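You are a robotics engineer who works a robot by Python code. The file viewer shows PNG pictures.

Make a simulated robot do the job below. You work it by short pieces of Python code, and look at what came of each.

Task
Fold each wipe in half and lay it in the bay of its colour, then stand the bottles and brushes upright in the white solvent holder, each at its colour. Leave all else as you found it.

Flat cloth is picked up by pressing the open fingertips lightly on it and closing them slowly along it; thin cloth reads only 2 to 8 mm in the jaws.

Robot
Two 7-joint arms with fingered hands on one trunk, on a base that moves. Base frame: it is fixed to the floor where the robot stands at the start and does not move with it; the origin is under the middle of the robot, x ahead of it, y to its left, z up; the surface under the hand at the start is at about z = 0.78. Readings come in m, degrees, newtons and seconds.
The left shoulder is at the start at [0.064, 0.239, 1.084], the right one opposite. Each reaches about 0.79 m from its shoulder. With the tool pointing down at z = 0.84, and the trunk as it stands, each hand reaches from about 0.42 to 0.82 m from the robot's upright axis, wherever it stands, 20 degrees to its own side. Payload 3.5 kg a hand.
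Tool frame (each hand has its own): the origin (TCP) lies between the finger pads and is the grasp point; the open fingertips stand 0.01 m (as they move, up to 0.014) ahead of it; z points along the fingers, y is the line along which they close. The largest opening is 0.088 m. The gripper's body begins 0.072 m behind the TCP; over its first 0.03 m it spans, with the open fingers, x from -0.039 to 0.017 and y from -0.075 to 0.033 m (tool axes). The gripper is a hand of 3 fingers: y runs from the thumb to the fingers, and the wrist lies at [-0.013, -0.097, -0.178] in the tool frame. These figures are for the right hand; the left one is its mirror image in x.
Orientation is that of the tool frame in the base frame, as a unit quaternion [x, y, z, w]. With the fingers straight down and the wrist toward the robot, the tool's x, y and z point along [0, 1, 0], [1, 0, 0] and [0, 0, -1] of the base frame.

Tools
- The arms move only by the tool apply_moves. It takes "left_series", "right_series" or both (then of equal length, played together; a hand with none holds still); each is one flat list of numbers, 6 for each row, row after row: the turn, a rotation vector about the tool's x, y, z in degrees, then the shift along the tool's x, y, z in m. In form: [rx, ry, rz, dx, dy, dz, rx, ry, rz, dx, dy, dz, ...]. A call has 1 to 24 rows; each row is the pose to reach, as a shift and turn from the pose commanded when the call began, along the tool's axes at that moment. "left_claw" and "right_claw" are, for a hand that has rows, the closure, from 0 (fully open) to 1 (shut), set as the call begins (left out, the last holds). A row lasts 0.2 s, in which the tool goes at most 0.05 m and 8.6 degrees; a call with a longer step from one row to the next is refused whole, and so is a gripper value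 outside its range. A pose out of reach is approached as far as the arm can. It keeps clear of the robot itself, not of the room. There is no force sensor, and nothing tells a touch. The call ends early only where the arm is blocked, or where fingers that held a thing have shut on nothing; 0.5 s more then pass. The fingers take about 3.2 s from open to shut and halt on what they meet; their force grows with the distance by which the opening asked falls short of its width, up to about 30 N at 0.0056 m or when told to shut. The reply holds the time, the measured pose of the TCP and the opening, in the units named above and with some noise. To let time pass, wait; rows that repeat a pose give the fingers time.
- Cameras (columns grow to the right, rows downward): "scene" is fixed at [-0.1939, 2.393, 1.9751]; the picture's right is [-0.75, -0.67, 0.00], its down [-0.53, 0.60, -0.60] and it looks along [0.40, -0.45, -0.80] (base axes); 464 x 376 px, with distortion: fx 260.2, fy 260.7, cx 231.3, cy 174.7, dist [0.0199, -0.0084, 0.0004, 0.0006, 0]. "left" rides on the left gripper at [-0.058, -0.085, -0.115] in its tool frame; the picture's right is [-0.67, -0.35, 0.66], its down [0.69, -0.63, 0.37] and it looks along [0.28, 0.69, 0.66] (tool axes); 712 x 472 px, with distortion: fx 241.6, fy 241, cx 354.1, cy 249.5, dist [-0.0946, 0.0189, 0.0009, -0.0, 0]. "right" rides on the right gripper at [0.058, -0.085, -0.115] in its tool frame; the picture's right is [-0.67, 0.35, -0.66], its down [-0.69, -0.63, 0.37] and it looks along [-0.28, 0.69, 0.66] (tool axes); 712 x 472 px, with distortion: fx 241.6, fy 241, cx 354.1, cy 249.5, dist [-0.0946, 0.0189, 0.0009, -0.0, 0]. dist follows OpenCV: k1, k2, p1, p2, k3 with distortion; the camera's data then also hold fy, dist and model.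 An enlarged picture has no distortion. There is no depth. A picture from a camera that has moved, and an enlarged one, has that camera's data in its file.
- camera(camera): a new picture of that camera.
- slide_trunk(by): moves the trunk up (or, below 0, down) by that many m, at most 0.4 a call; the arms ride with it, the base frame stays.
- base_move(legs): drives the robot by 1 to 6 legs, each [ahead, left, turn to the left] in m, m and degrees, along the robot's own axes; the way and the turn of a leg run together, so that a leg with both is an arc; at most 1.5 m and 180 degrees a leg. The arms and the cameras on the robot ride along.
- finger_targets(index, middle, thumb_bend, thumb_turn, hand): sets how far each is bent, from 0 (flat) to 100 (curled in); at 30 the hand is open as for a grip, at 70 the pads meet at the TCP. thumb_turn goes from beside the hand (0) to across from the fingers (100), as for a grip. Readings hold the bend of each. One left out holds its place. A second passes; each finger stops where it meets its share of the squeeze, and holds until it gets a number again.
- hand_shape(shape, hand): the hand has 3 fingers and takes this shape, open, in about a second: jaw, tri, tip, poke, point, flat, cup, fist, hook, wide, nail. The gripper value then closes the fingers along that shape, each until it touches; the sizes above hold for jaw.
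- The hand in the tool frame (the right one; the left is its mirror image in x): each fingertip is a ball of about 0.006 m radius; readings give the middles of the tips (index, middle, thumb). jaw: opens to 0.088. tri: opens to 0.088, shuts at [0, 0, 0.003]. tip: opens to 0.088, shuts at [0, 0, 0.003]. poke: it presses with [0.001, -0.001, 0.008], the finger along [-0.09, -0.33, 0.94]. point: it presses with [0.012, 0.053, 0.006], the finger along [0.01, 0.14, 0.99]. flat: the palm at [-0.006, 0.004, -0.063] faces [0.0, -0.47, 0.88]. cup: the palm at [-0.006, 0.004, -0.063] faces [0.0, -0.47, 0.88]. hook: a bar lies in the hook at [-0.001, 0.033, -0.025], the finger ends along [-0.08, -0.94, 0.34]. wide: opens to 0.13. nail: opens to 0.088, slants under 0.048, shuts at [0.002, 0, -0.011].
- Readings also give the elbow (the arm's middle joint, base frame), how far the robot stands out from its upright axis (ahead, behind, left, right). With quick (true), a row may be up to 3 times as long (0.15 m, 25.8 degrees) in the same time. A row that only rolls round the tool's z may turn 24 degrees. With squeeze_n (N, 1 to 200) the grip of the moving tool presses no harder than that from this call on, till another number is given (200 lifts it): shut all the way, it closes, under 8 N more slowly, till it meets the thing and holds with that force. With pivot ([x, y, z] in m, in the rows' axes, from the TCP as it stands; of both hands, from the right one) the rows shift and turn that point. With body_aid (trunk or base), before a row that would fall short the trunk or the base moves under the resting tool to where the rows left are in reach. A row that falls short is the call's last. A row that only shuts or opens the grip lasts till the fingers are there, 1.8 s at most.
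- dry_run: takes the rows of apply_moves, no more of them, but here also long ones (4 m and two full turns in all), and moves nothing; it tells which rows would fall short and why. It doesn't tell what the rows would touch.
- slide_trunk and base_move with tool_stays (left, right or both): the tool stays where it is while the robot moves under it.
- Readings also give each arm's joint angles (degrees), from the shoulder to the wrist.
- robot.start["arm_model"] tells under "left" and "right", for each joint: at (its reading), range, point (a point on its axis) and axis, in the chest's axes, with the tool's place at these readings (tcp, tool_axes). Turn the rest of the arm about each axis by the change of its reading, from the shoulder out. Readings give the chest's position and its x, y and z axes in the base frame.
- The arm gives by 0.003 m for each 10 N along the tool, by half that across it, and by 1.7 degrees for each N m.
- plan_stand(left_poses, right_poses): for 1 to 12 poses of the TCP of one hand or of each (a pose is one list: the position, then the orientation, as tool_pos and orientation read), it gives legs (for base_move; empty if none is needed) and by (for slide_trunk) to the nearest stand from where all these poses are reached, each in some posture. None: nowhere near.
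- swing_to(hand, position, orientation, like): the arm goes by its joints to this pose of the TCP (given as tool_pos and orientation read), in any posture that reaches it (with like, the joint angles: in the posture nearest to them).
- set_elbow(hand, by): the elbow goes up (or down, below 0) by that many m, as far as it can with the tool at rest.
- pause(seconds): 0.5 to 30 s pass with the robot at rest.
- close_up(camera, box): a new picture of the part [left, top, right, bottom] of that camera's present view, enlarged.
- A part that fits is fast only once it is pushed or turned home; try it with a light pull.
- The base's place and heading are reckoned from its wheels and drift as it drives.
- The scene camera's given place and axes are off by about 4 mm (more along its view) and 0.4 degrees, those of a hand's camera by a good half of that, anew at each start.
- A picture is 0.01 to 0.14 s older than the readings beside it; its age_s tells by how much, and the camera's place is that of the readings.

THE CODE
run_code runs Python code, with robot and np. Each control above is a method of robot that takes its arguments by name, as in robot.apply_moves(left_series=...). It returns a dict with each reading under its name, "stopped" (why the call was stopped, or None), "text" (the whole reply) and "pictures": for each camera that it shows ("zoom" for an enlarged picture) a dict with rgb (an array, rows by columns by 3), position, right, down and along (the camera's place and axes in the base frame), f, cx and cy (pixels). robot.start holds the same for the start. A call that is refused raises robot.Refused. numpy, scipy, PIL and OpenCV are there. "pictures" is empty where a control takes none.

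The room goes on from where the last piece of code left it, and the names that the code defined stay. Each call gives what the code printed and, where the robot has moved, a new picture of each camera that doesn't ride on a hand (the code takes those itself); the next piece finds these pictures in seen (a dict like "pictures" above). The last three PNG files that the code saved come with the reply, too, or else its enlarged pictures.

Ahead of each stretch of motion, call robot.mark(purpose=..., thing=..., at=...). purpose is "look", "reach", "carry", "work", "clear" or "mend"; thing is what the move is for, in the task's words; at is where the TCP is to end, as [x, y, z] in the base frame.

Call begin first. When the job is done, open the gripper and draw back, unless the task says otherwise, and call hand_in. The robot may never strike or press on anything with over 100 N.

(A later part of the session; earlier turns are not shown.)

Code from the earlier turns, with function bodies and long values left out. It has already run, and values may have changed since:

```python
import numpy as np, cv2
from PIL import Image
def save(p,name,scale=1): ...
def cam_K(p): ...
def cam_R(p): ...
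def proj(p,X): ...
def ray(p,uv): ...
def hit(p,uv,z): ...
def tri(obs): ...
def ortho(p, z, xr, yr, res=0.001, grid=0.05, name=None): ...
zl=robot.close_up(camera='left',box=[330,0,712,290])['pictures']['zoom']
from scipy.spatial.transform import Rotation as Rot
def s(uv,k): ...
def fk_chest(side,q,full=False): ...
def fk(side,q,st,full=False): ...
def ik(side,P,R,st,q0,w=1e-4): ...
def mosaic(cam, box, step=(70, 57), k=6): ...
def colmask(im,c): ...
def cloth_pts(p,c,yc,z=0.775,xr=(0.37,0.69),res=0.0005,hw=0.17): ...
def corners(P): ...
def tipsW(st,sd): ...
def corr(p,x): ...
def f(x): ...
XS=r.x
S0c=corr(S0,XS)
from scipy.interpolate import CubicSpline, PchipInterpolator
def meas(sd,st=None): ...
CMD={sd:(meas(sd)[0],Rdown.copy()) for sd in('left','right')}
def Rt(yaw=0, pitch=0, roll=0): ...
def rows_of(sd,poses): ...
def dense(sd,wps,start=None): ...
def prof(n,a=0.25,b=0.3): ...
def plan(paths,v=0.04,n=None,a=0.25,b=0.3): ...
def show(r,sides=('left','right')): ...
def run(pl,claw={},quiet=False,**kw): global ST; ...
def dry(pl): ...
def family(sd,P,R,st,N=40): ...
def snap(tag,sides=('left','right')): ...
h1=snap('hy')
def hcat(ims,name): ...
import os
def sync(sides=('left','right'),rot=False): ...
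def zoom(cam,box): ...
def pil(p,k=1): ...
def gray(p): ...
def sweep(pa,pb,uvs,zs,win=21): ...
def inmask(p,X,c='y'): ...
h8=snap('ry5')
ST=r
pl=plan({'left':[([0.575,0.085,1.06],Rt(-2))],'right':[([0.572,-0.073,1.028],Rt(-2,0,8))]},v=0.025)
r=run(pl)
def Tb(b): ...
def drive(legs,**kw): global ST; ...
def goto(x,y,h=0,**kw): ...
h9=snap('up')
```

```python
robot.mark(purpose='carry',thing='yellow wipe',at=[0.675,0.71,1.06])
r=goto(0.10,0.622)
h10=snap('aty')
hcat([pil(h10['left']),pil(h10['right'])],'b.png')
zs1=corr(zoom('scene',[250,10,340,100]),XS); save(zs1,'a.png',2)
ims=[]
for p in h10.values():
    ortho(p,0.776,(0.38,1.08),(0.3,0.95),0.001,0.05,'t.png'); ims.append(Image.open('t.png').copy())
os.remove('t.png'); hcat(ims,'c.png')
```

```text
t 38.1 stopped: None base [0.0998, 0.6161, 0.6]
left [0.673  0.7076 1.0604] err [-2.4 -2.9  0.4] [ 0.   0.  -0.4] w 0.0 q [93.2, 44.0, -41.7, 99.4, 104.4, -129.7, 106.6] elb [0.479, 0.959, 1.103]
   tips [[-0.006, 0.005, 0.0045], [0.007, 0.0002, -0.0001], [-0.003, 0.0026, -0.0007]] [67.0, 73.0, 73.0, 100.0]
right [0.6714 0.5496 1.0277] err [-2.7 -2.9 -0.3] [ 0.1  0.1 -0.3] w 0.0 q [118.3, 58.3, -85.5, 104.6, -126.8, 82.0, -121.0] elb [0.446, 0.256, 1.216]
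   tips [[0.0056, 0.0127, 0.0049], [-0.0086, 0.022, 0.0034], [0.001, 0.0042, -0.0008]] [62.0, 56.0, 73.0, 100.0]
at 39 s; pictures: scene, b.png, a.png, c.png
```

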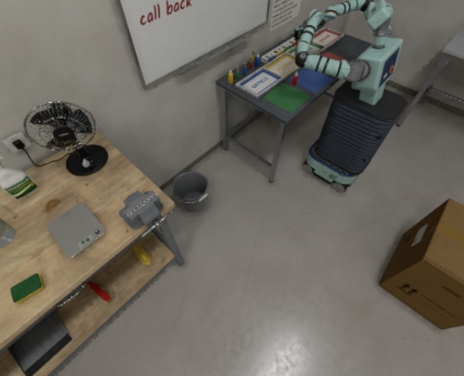

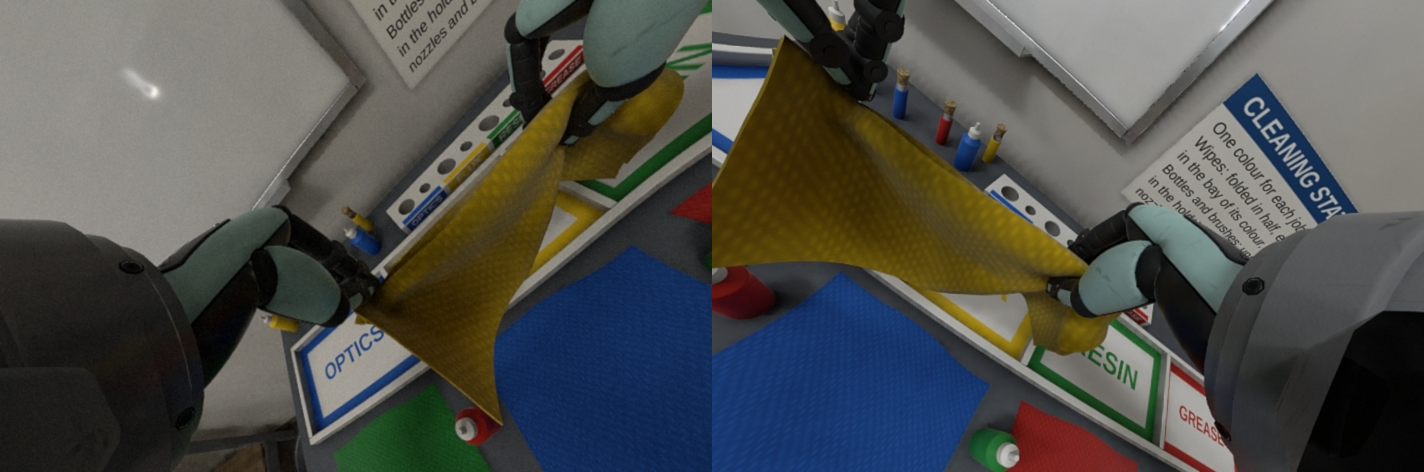

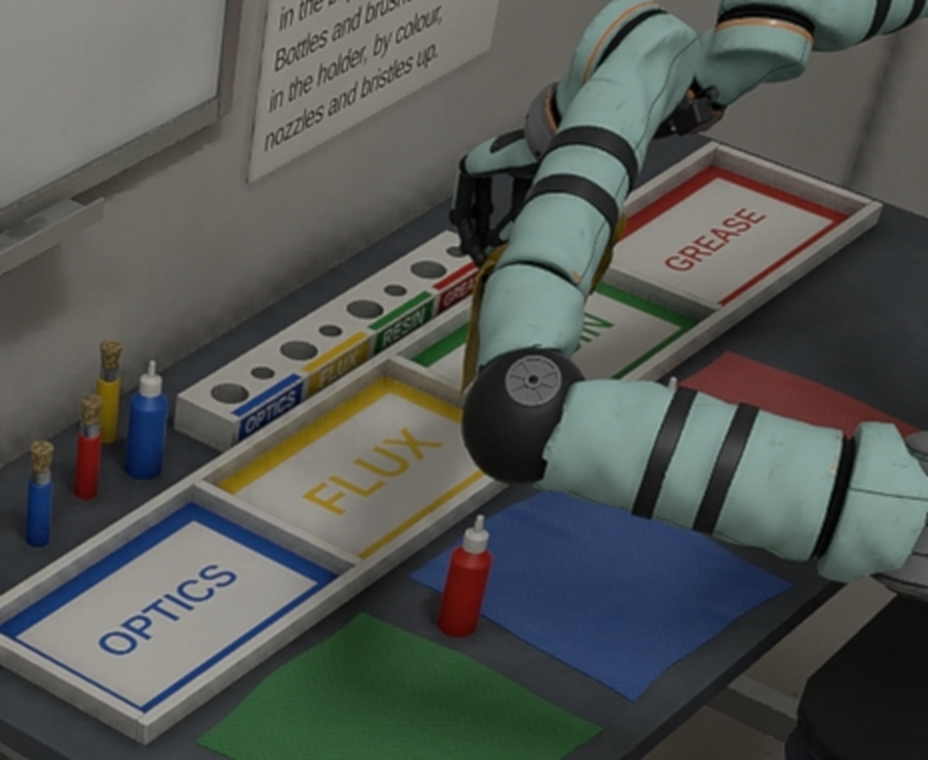

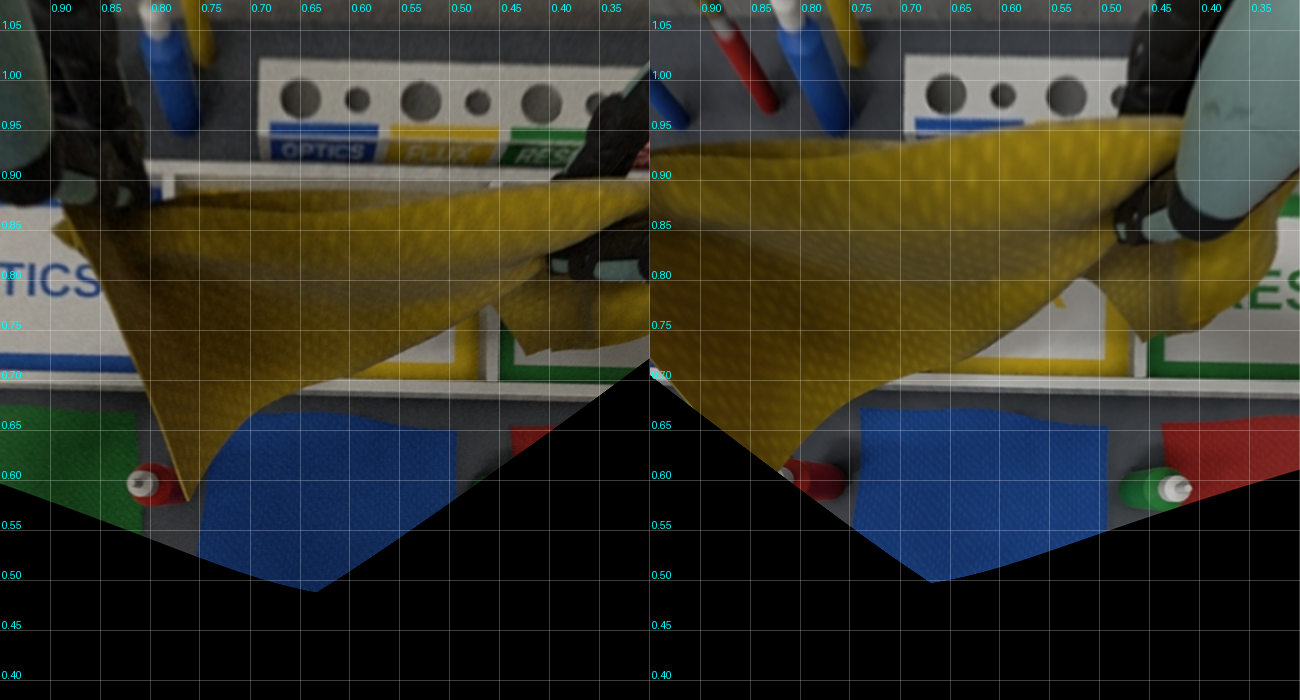

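```python
sync(rot=True)
RL=Rt(-1.5); RR=Rt(-1.5,0,6)
wl=[([0.65,0.709,0.93],RL),([0.675,0.709,0.896],RL),([0.73,0.709,0.868],RL),([0.79,0.708,0.832],RL),([0.83,0.707,0.81],RL),([0.85,0.707,0.802],RL)]
wr=[([0.647,0.551,0.90],RR),([0.67,0.551,0.868],RR),([0.715,0.551,0.846],RR),([0.765,0.550,0.823],RR),([0.80,0.549,0.809],RR),([0.82,0.549,0.802],RR)]
def plan2(wl,wr,v=0.02,a=0.2,b=0.3,n=None):
    # both hands pass their waypoints together
    Y={}
    for sd,w in(('left',wl),('right',wr)):
        P0,R0=CMD[sd]; Ps=[P0]+[np.array(x[0],float) for x in w]; Rs=[R0]
        for x in w: Rs.append(Rs[-1] if x[1] is None else x[1])
        Y[sd]=np.c_[np.array(Ps),[Rot.from_matrix(R0.T@R).as_rotvec() for R in Rs]]
    seg=lambda A:np.maximum(np.linalg.norm(np.diff(A[:,:3],axis=0),axis=1),0.32*np.linalg.norm(np.diff(A[:,3:],axis=0),axis=1))
    t=np.r_[0,np.cumsum(np.maximum(seg(Y['left']),seg(Y['right']))+1e-5)]; tt=np.linspace(0,t[-1],400)
    D={sd:PchipInterpolator(t,Y[sd])(tt) for sd in Y}
    sv=np.r_[0,np.cumsum(np.maximum(seg(D['left']),seg(D['right']))+1e-9)]
    if n is None:
        n=1
        while sv[-1]*np.diff(np.r_[0,prof(n,a,b)]).max()>v: n+=1
    u=prof(n,a,b)*sv[-1]; out={}
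    for sd in D:
        Yi=np.stack([np.interp(u,sv,D[sd][:,k]) for k in range(6)],1)
        out[sd]=[(y[:3],CMD[sd][1]@Rot.from_rotvec(y[3:]).as_matrix()) for y in Yi]
    return out
pl=plan2(wl,wr,v=0.021); print(len(pl['left'])); rr=dry(pl)
if 'every row' in rr['text']:
    robot.mark(purpose='carry',thing='yellow wipe',at=wl[-1][0])
    try: r=run(pl)
    except RuntimeError: pass
    h11=snap('lay')
    hcat([pil(h11['left']),pil(h11['right'])],'b.png')
    save(zoom('scene',[262,30,312,72]),'a.png',2)
```

```text
23
every row is in reach
left fingertips at the last pose, as now bent (base frame): [[0.854, 0.702, 0.798], [0.85, 0.715, 0.802], [0.851, 0.705, 0.803]]
right fingertips at the last pose, as now bent (base frame): [[0.833, 0.556, 0.798], [0.842, 0.54, 0.798], [0.824, 0.55, 0.803]]
t 44.7 stopped: None base [0.0998, 0.6159, 0.5]
left [0.8498 0.7076 0.8015] err [-0.2  0.6 -0.5] [-0.2  0.   0.2] w 0.0 q [84.5, 16.4, -47.6, 32.9, 57.7, -64.5, 50.9] elb [0.485, 0.835, 1.01]
   tips [[-0.006, 0.005, 0.0045], [0.007, 0.0002, -0.0001], [-0.0025, 0.0029, -0.0011]] [67.0, 73.0, 73.0, 100.0]
right [0.8199 0.5497 0.8023] err [-0.1  0.7  0.3] [ 0.2 -0.2 -0.1] w 0.0 q [94.4, 30.8, -90.0, 55.2, -128.2, 52.8, -129.6] elb [0.498, 0.353, 1.064]
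   tips [[0.0056, 0.0127, 0.0049], [-0.0086, 0.022, 0.0034], [0.001, 0.0042, -0.0008]] [62.0, 56.0, 73.0, 100.0]
at 45 s; pictures: scene, b.png, a.png
```

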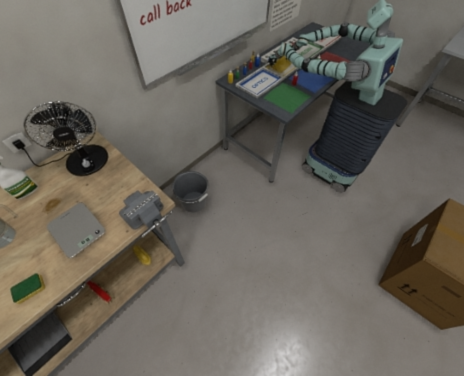

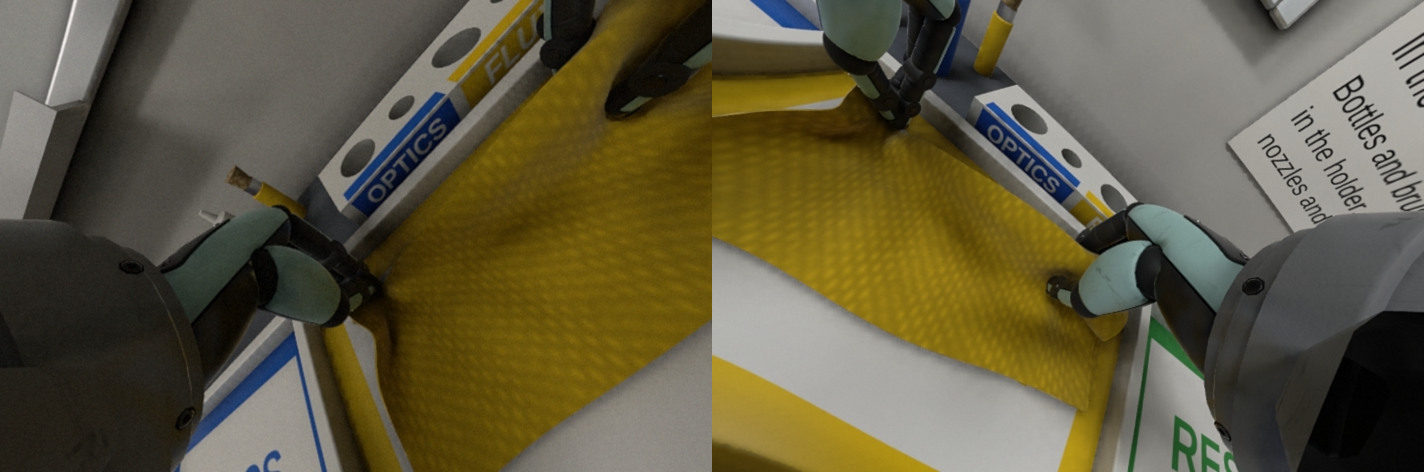

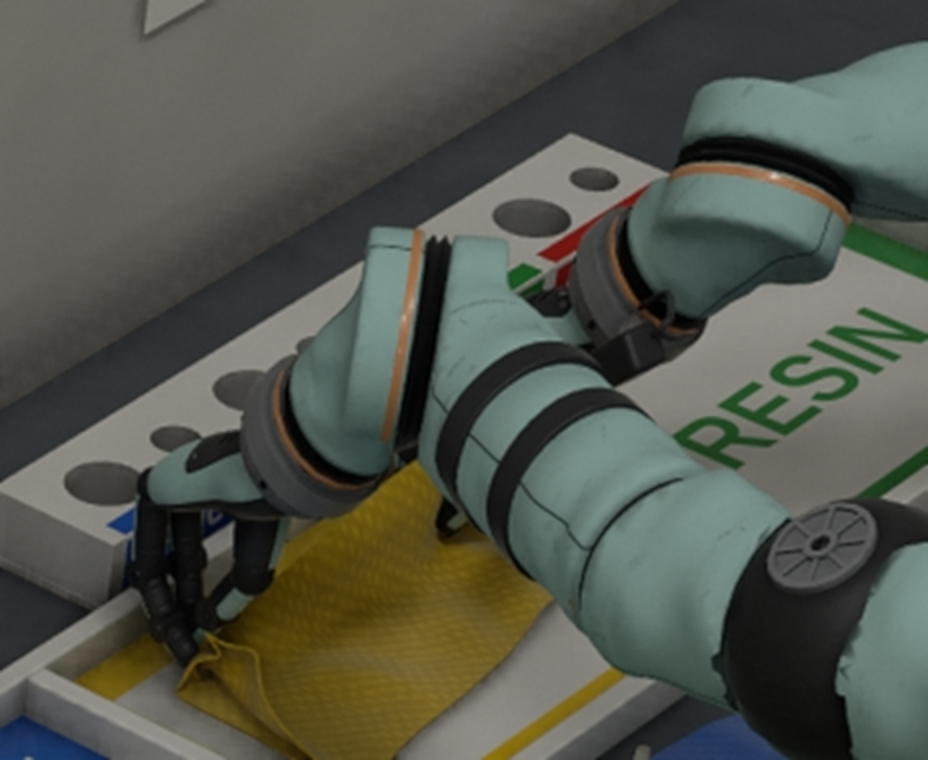

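```python
def orthos(ps,z,xr,yr,res,name,grid=0.05):
    ims=[]
    for p in ps:
        ortho(p,z,xr,yr,res,grid,'t.png'); ims.append(Image.open('t.png').copy())
    os.remove('t.png'); hcat(ims,name)
orthos([h11['left'],h11['right'],corr(zoom('scene',[255,35,315,85]),XS)],0.779,(0.66,0.95),(0.44,0.8),0.0007,'c.png')
```

```text
at 45 s; pictures: c.png
```

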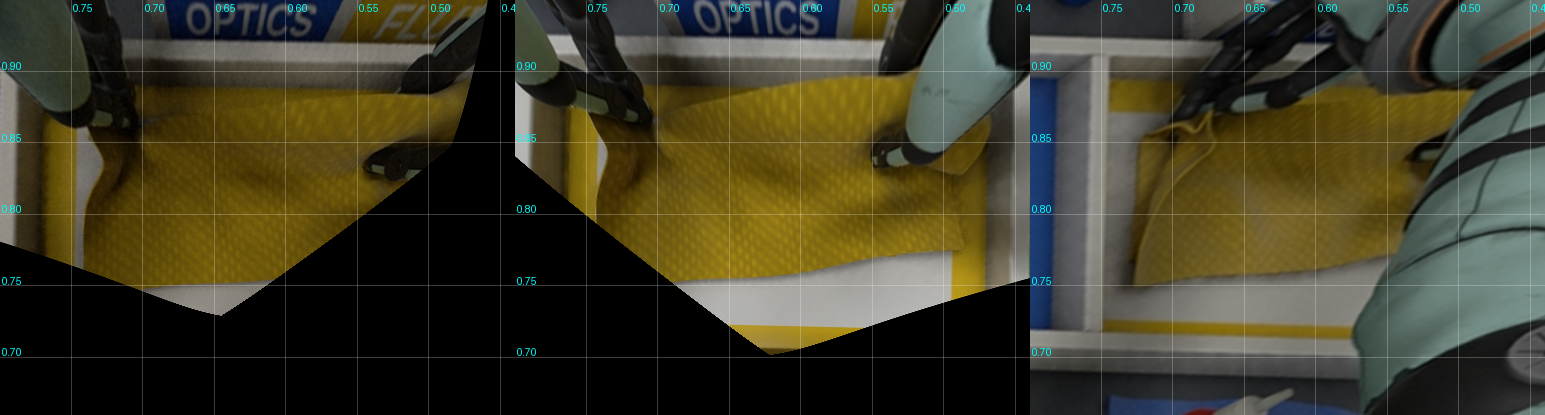

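```python
robot.mark(purpose='carry',thing='yellow wipe',at=[0.794,0.549,0.802])
r=run(plan2([([0.841,0.707,0.802],None)],[([0.794,0.549,0.802],None)],v=0.009))
robot.mark(purpose='clear',thing='yellow wipe',at=[0.84,0.707,0.9])
r=run({sd:[CMD[sd]]*1 for sd in CMD},claw={'left':0.6,'right':0.55})
h12=snap('rel')
hcat([pil(h12['left']),pil(h12['right'])],'b.png')
save(zoom('scene',[262,30,312,72]),'a.png',2)
```

```text
t 46.0 stopped: None base [0.0998, 0.6159, 0.5]
left [0.8403 0.7076 0.8021] err [-0.7  0.6  0.1] [-0.2  0.   0.2] w 0.0 q [81.9, 19.0, -47.7, 40.8, 57.1, -68.4, 55.4] elb [0.483, 0.853, 1.001]
   tips [[-0.006, 0.005, 0.0045], [0.007, 0.0002, -0.0001], [-0.0025, 0.0029, -0.0011]] [67.0, 73.0, 73.0, 100.0]
right [0.7942 0.5493 0.802 ] err [0.2 0.3 0. ] [ 0.1 -0.2 -0.1] w 0.0 q [94.9, 35.4, -91.8, 66.5, -134.0, 55.1, -121.3] elb [0.496, 0.331, 1.073]
   tips [[0.0068, 0.0144, 0.0057], [-0.0086, 0.022, 0.0034], [0.001, 0.0042, -0.0008]] [61.0, 56.0, 73.0, 100.0]
t 47.4 stopped: None base [0.0998, 0.6159, 0.5]
left [0.8401 0.7078 0.8019] err [-0.9  0.8 -0.1] [0.  0.  0.2] w 0.0325 q [81.8, 19.1, -47.7, 41.0, 57.1, -68.5, 55.6] elb [0.483, 0.853, 1.0]
   tips [[-0.0042, 0.0232, 0.0042], [0.0089, 0.0225, 0.0036], [0.0002, -0.0243, 0.0032]] [54.0, 54.0, 54.0, 100.0]
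right [0.7942 0.5493 0.8021] err [0.2 0.3 0.1] [ 0.2 -0.2 -0.1] w 0.0398 q [94.9, 35.5, -91.8, 66.5, -133.9, 55.1, -121.4] elb [0.496, 0.331, 1.073]
   tips [[0.0047, 0.0262, 0.0028], [-0.008, 0.0261, 0.0035], [-0.0009, -0.0268, 0.002]] [52.0, 52.0, 51.0, 100.0]
at 47 s; pictures: scene, b.png, a.png
```

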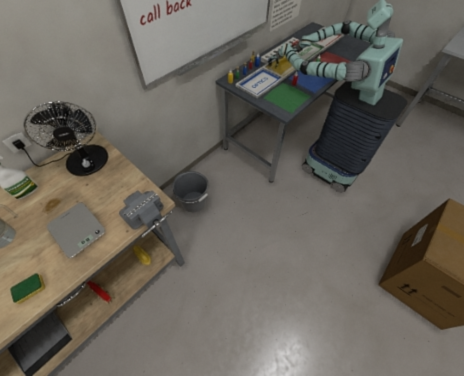

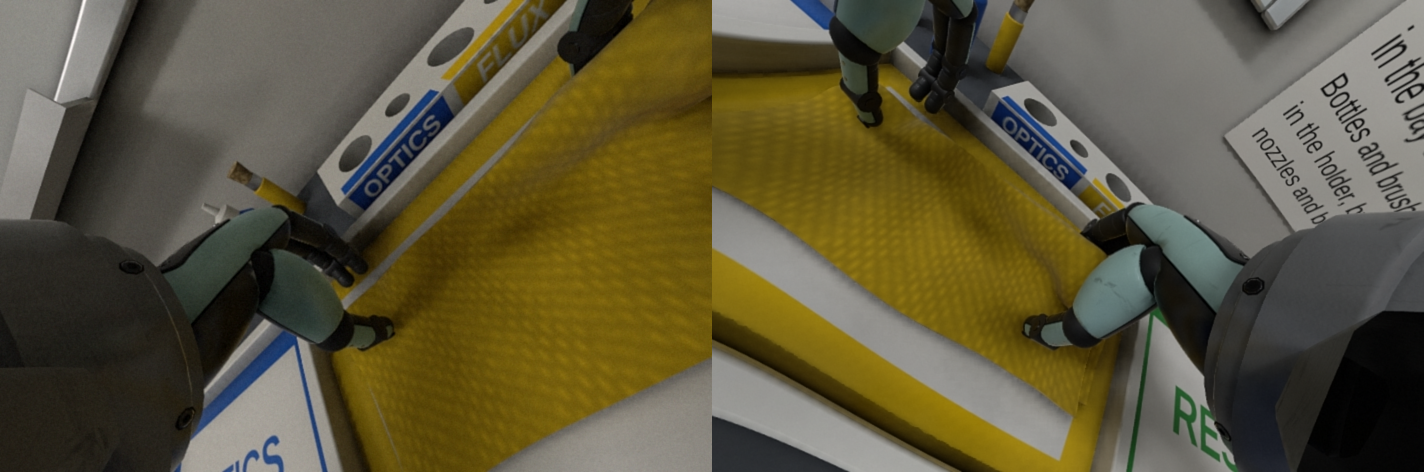

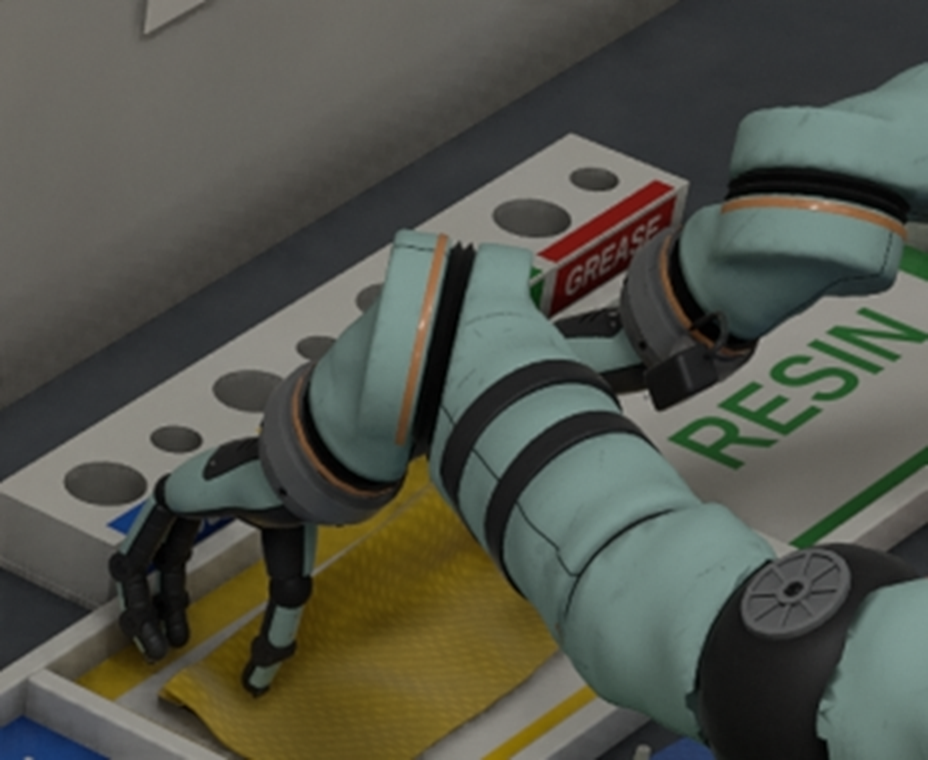

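```python
robot.mark(purpose='clear',thing='yellow wipe',at=[0.72,0.707,0.92])
wl=[([0.842,0.707,0.825],None),([0.83,0.707,0.88],None),([0.72,0.707,0.92],Rt(-3))]
wr=[([0.825,0.549,0.822],None),([0.825,0.545,0.88],None),([0.71,0.538,0.92],Rt(-3))]
pl=plan2(wl,wr,v=0.03,a=0.4)
n0=5
r=run({sd:p[:n0] for sd,p in pl.items()},quiet=True) if False else None
r=run(pl)
h13=snap('aftery')
hcat([pil(h13['left']),pil(h13['right'])],'b.png')
save(zoom('scene',[262,30,312,72]),'a.png',2)
orthos([h13['left'],h13['right'],corr(zoom('scene',[255,35,315,85]),XS)],0.779,(0.6,0.95),(0.44,0.8),0.0007,'c.png')
```

```text
t 50.6 stopped: None base [0.0998, 0.6159, 0.5]
left [0.7194 0.7077 0.92  ] err [-0.6  0.7  0. ] [-0.3  0.   0.2] w 0.0325 q [76.2, 36.9, -42.4, 93.7, 76.1, -109.9, 88.8] elb [0.468, 0.951, 1.004]
   tips [[-0.0042, 0.0232, 0.0042], [0.0089, 0.0225, 0.0036], [-0.0004, -0.0251, 0.003]] [54.0, 54.0, 54.0, 100.0]
right [0.7096 0.5385 0.9203] err [-0.4  0.5  0.3] [ 0.1 -0.1  0.2] w 0.0398 q [111.7, 49.8, -95.1, 97.1, -135.9, 76.5, -117.1] elb [0.474, 0.286, 1.175]
   tips [[0.0047, 0.0262, 0.0028], [-0.008, 0.0261, 0.0035], [-0.0009, -0.0268, 0.002]] [52.0, 52.0, 51.0, 100.0]
at 51 s; pictures: scene, b.png, a.png, c.png
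```

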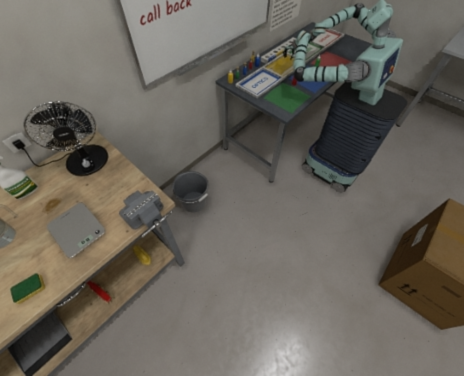

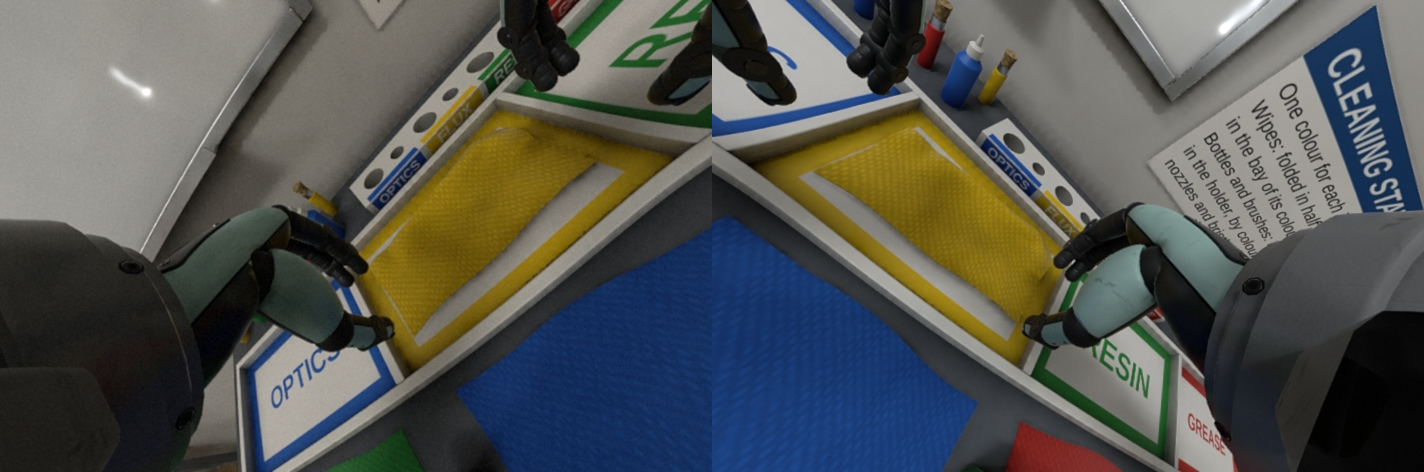

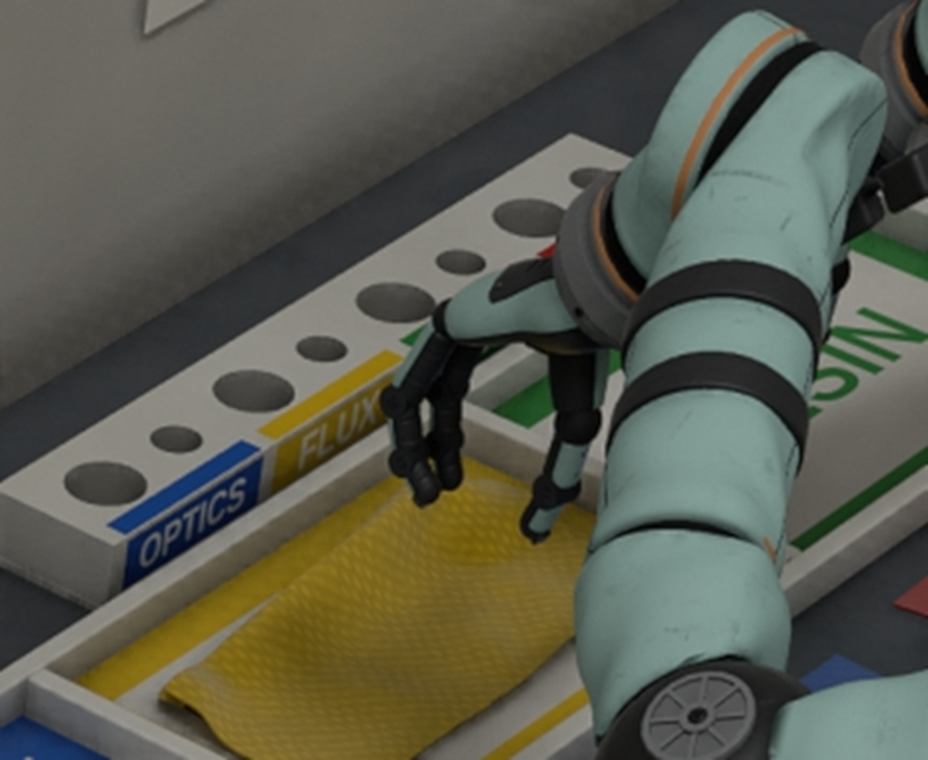

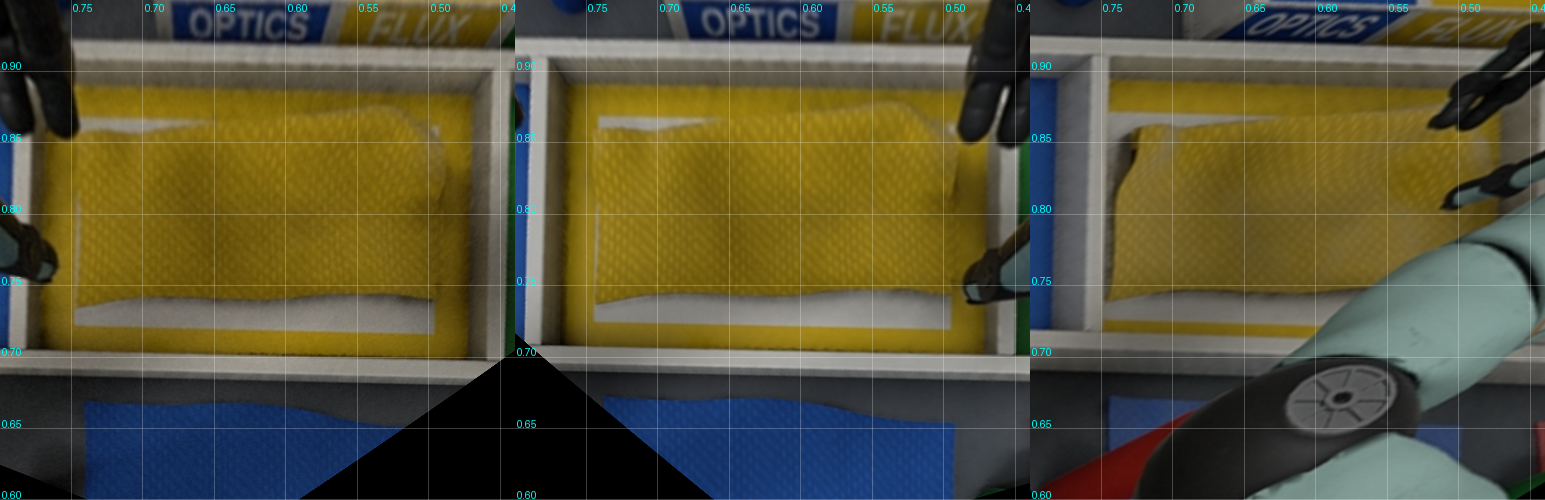

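```python
def bright(p,g=1.5):
    q=dict(p); q['rgb']=np.clip(p['rgb'].astype(float)*g,0,255).astype(np.uint8); return q
save(bright(zoom('left',[470,100,630,220])),'a.png',1.6)
save(bright(zoom('right',[240,190,400,330])),'b.png',1.6)
save(bright(zoom('left',[340,220,480,360])),'c.png',1.6)
```

```text
at 51 s; pictures: a.png, b.png, c.png
```

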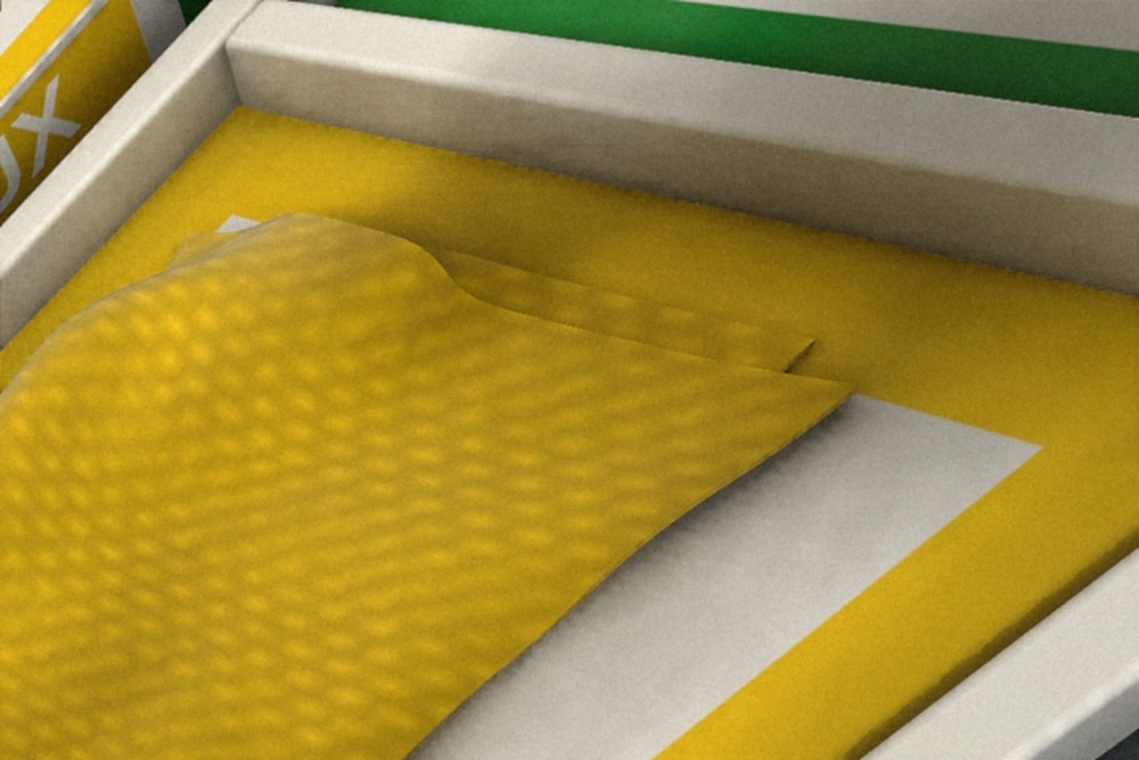

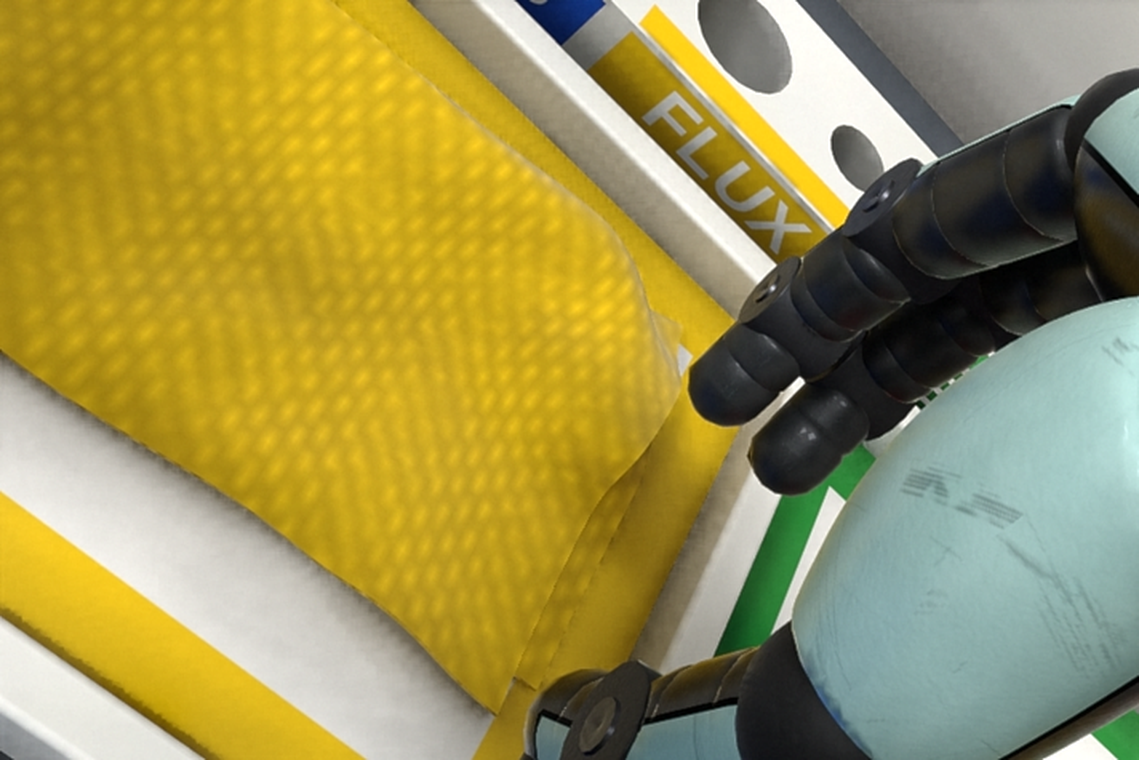

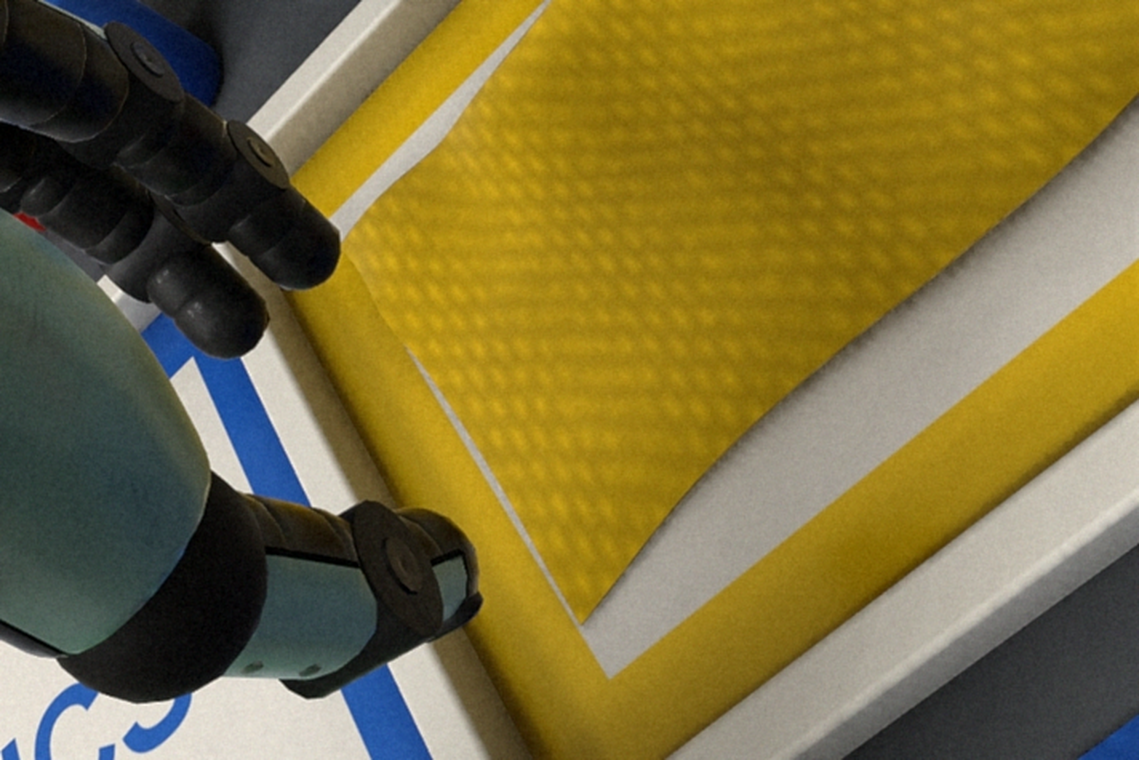

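```python
RB=Rt(-4.5)
wl=[([0.60,0.707,0.915],RB),([0.549,0.708,0.87],RB),([0.547,0.708,0.825],RB)]
wr=[([0.585,0.539,0.915],RB),([0.535,0.539,0.87],RB),([0.533,0.539,0.825],RB)]
pl=plan2(wl,wr,v=0.03); rr=dry(pl)
robot.mark(purpose='reach',thing='blue wipe',at=wl[-1][0])
r=run(pl,claw={'left':0,'right':0},squeeze_n=200)
h14=snap('hb')
hcat([pil(h14['left']),pil(h14['right'])],'b.png')
orthos([h14['left'],h14['right'],corr(zoom('scene',[280,55,345,105]),XS)],0.775,(0.38,0.72),(0.44,0.8),0.0007,'c.png')
```

```text
every row is in reach
left fingertips at the last pose, as now bent (base frame): [[0.569, 0.702, 0.821], [0.57, 0.716, 0.821], [0.522, 0.711, 0.822]]
right fingertips at the last pose, as now bent (base frame): [[0.559, 0.543, 0.822], [0.558, 0.529, 0.821], [0.506, 0.542, 0.823]]
t 54.0 stopped: None base [0.0998, 0.6159, 0.5]
left [0.5463 0.7087 0.825 ] err [-0.7  0.7  0. ] [-0.2  0.  -0.3] w 0.0818 q [59.6, 44.6, -55.2, 130.8, 70.7, -120.8, 117.7] elb [0.413, 1.008, 0.945]
   tips [[-0.0061, 0.0496, 0.0023], [0.0102, 0.0504, 0.0031], [0.0, -0.0507, 0.0017]] [30.0, 30.0, 35.0, 97.0]
right [0.5333 0.5396 0.8249] err [ 0.3  0.6 -0.1] [-0.1 -0.2 -0.1] w 0.0815 q [108.2, 46.9, -106.4, 132.2, -163.6, 95.1, -83.3] elb [0.482, 0.292, 1.15]
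   tips [[0.0048, 0.0483, 0.0027], [-0.0093, 0.0505, 0.0027], [0.0006, -0.0499, 0.0004]] [31.0, 30.0, 34.0, 97.0]
at 55 s; pictures: scene, b.png, c.png
```

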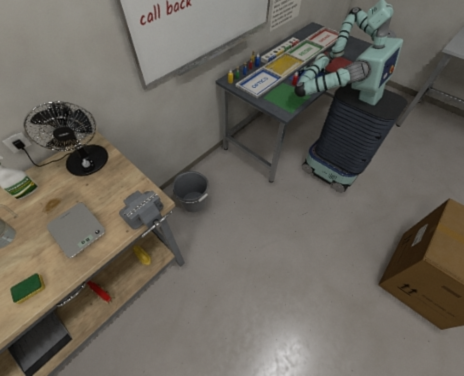

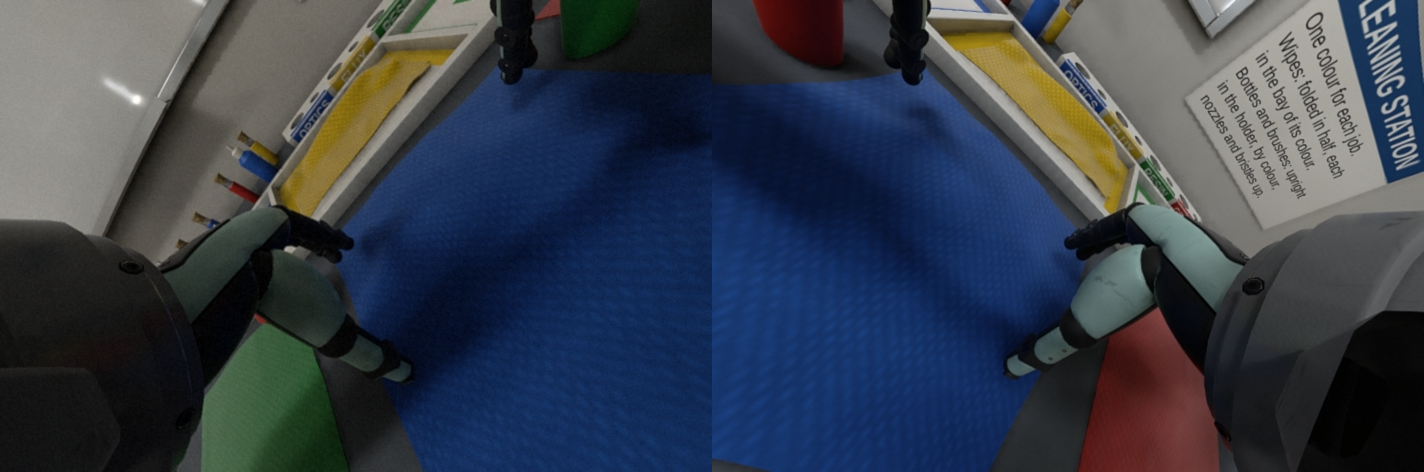

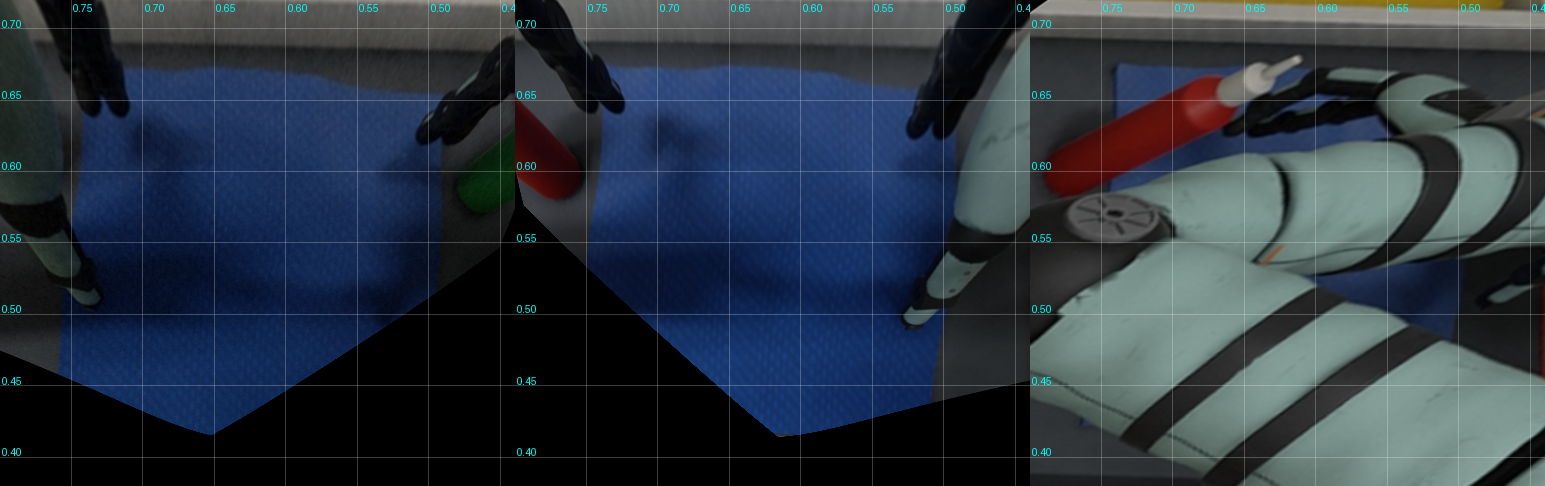

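```python
robot.mark(purpose='reach',thing='blue wipe',at=[0.548,0.708,0.785])
r=run(plan2([([0.548,0.708,0.785],None)],[([0.5335,0.535,0.785],None)],v=0.014,b=0.7))
hcat([pil(bright(zoom('left',[290,210,470,400]))),pil(bright(zoom('right',[242,210,422,400])))],'a.png')
```

```text
t 56.2 stopped: None base [0.0998, 0.6159, 0.5]
left [0.5464 0.7089 0.7879] err [-1.6  0.9  2.9] [-0.  -0.5 -0.1] w 0.0815 q [55.3, 43.6, -58.0, 127.9, 60.6, -114.1, 113.3] elb [0.399, 1.009, 0.925]
   tips [[-0.0061, 0.0496, 0.0023], [0.0098, 0.0507, 0.0023], [0.0, -0.0507, 0.0017]] [30.0, 30.0, 35.0, 97.0]
right [0.5336 0.5357 0.7877] err [0.1 0.7 2.7] [-0.2 -0.6 -0.1] w 0.0809 q [113.7, 40.0, -120.0, 129.2, -164.4, 85.1, -68.3] elb [0.489, 0.33, 1.163]
   tips [[0.0048, 0.0483, 0.0027], [-0.0093, 0.0505, 0.0027], [0.0006, -0.0514, 0.0005]] [31.0, 30.0, 34.0, 97.0]
at 56 s; pictures: scene, a.png
```

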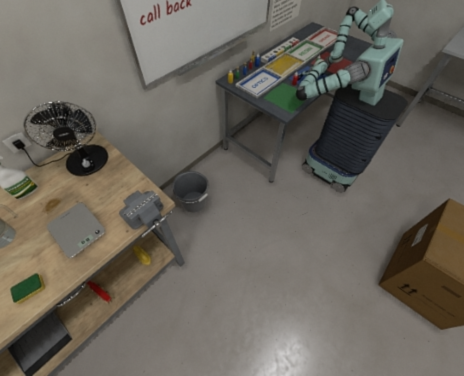

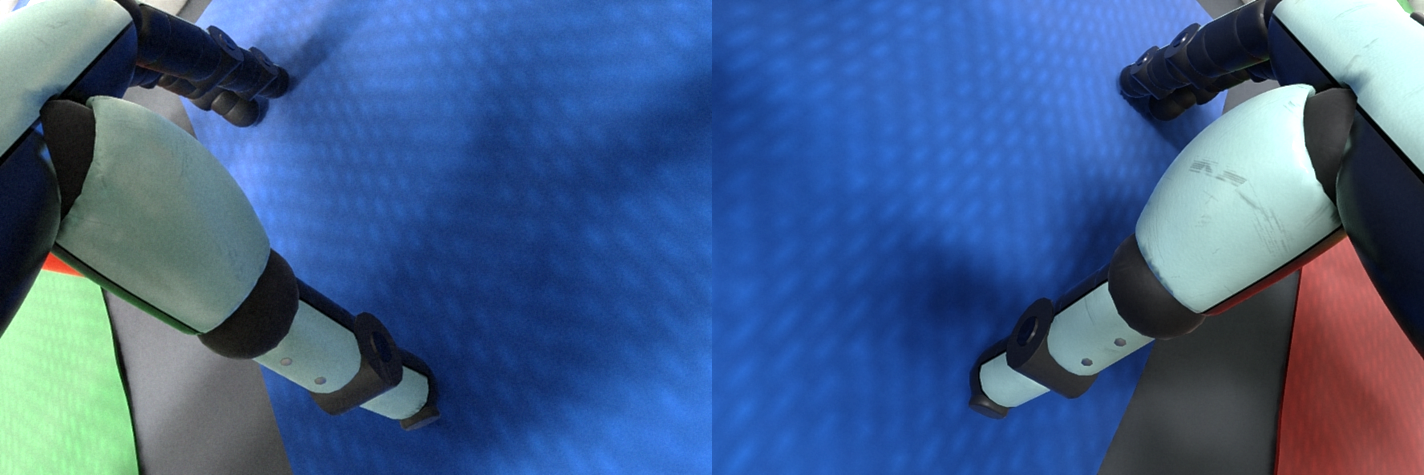

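```python
robot.mark(purpose='work',thing='blue wipe: pinch its middle line',at=[0.548,0.708,0.786])
pl={sd:[(np.r_[CMD[sd][0][:2],z],CMD[sd][1]) for z in (0.7855,0.786,0.7865)] for sd in('left','right')}
r=run(pl,claw={'left':0.65,'right':0.65})
h15=snap('pb')
hcat([pil(bright(h15['left'])),pil(bright(h15['right']))],'b.png')
hcat([pil(bright(zoom('left',[290,210,470,400]))),pil(bright(zoom('right',[242,210,422,400])))],'a.png')
```

```text
t 58.3 stopped: None base [0.0999, 0.6159, 0.5]
left [0.5477 0.7082 0.7883] err [-0.3  0.2  1.8] [-0.1 -0.2 -0.1] w 0.0157 q [55.5, 43.6, -57.8, 127.9, 61.1, -114.2, 113.3] elb [0.4, 1.009, 0.925]
   tips [[-0.0049, 0.004, 0.0019], [0.0095, 0.0183, 0.0023], [0.001, -0.006, -0.0018]] [71.0, 61.0, 64.0, 100.0]
right [0.5348 0.5353 0.7879] err [1.3 0.3 1.4] [-0.2 -0.3 -0.1] w 0.0162 q [113.8, 40.3, -119.8, 129.2, -163.9, 84.7, -68.6] elb [0.489, 0.329, 1.164]
   tips [[0.005, 0.0058, 0.0016], [-0.0089, 0.0176, 0.0013], [0.0002, -0.0021, -0.0021]] [71.0, 60.0, 65.0, 100.0]
at 59 s; pictures: scene, b.png, a.png
```

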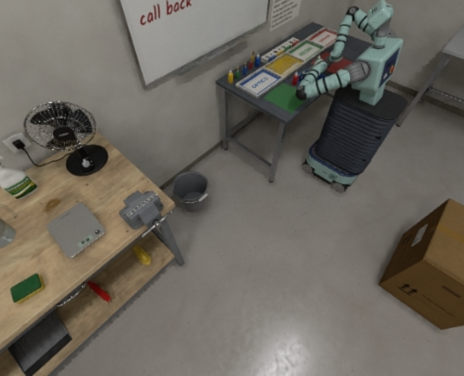

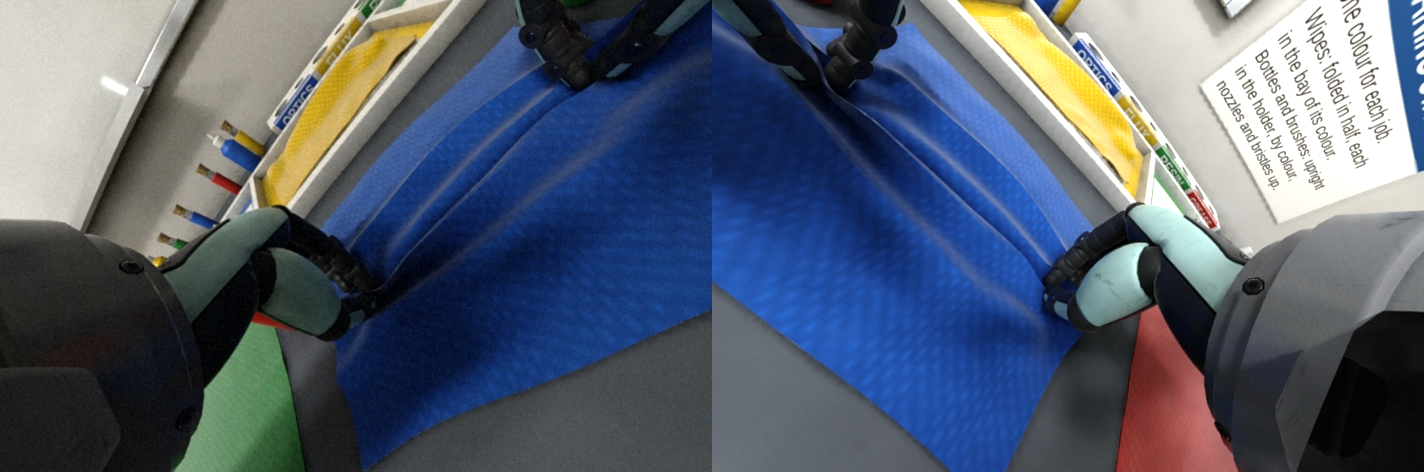

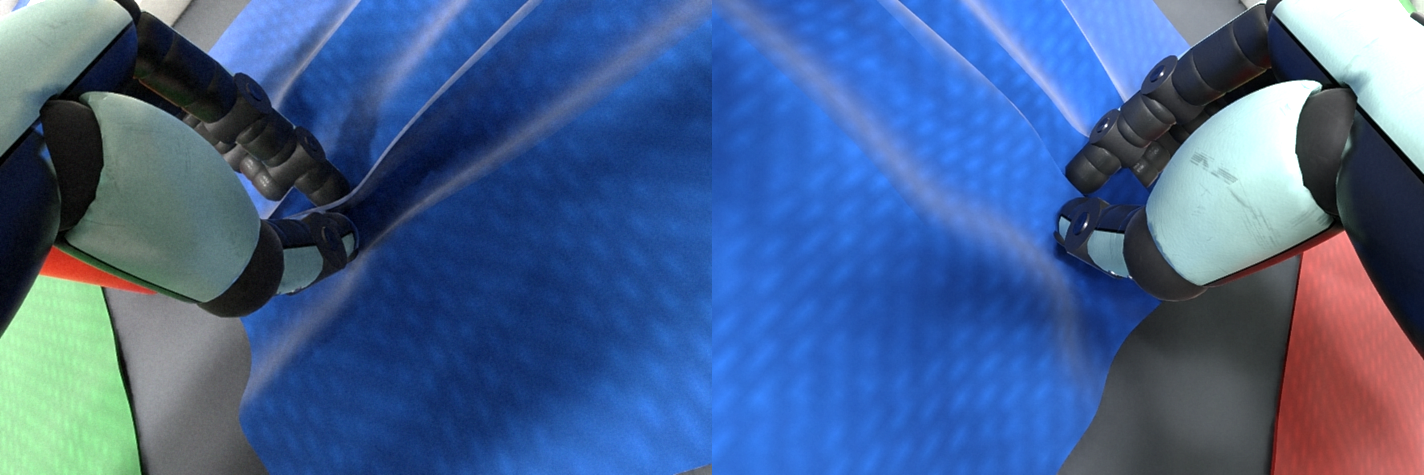

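```python
hcat([pil(bright(zoom('left',[520,20,640,110]),2)),pil(bright(zoom('right',[70,30,190,120]),2))],'a.png')
hcat([pil(bright(zoom('left',[335,255,415,325]),2)),pil(bright(zoom('right',[300,255,380,325]),2))],'b.png')
h15=snap('pb')
orthos([bright(h15['left']),bright(h15['right'])],0.775,(0.40,0.70),(0.44,0.8),0.0005,'c.png')
```

```text
at 59 s; pictures: a.png, b.png, c.png
```

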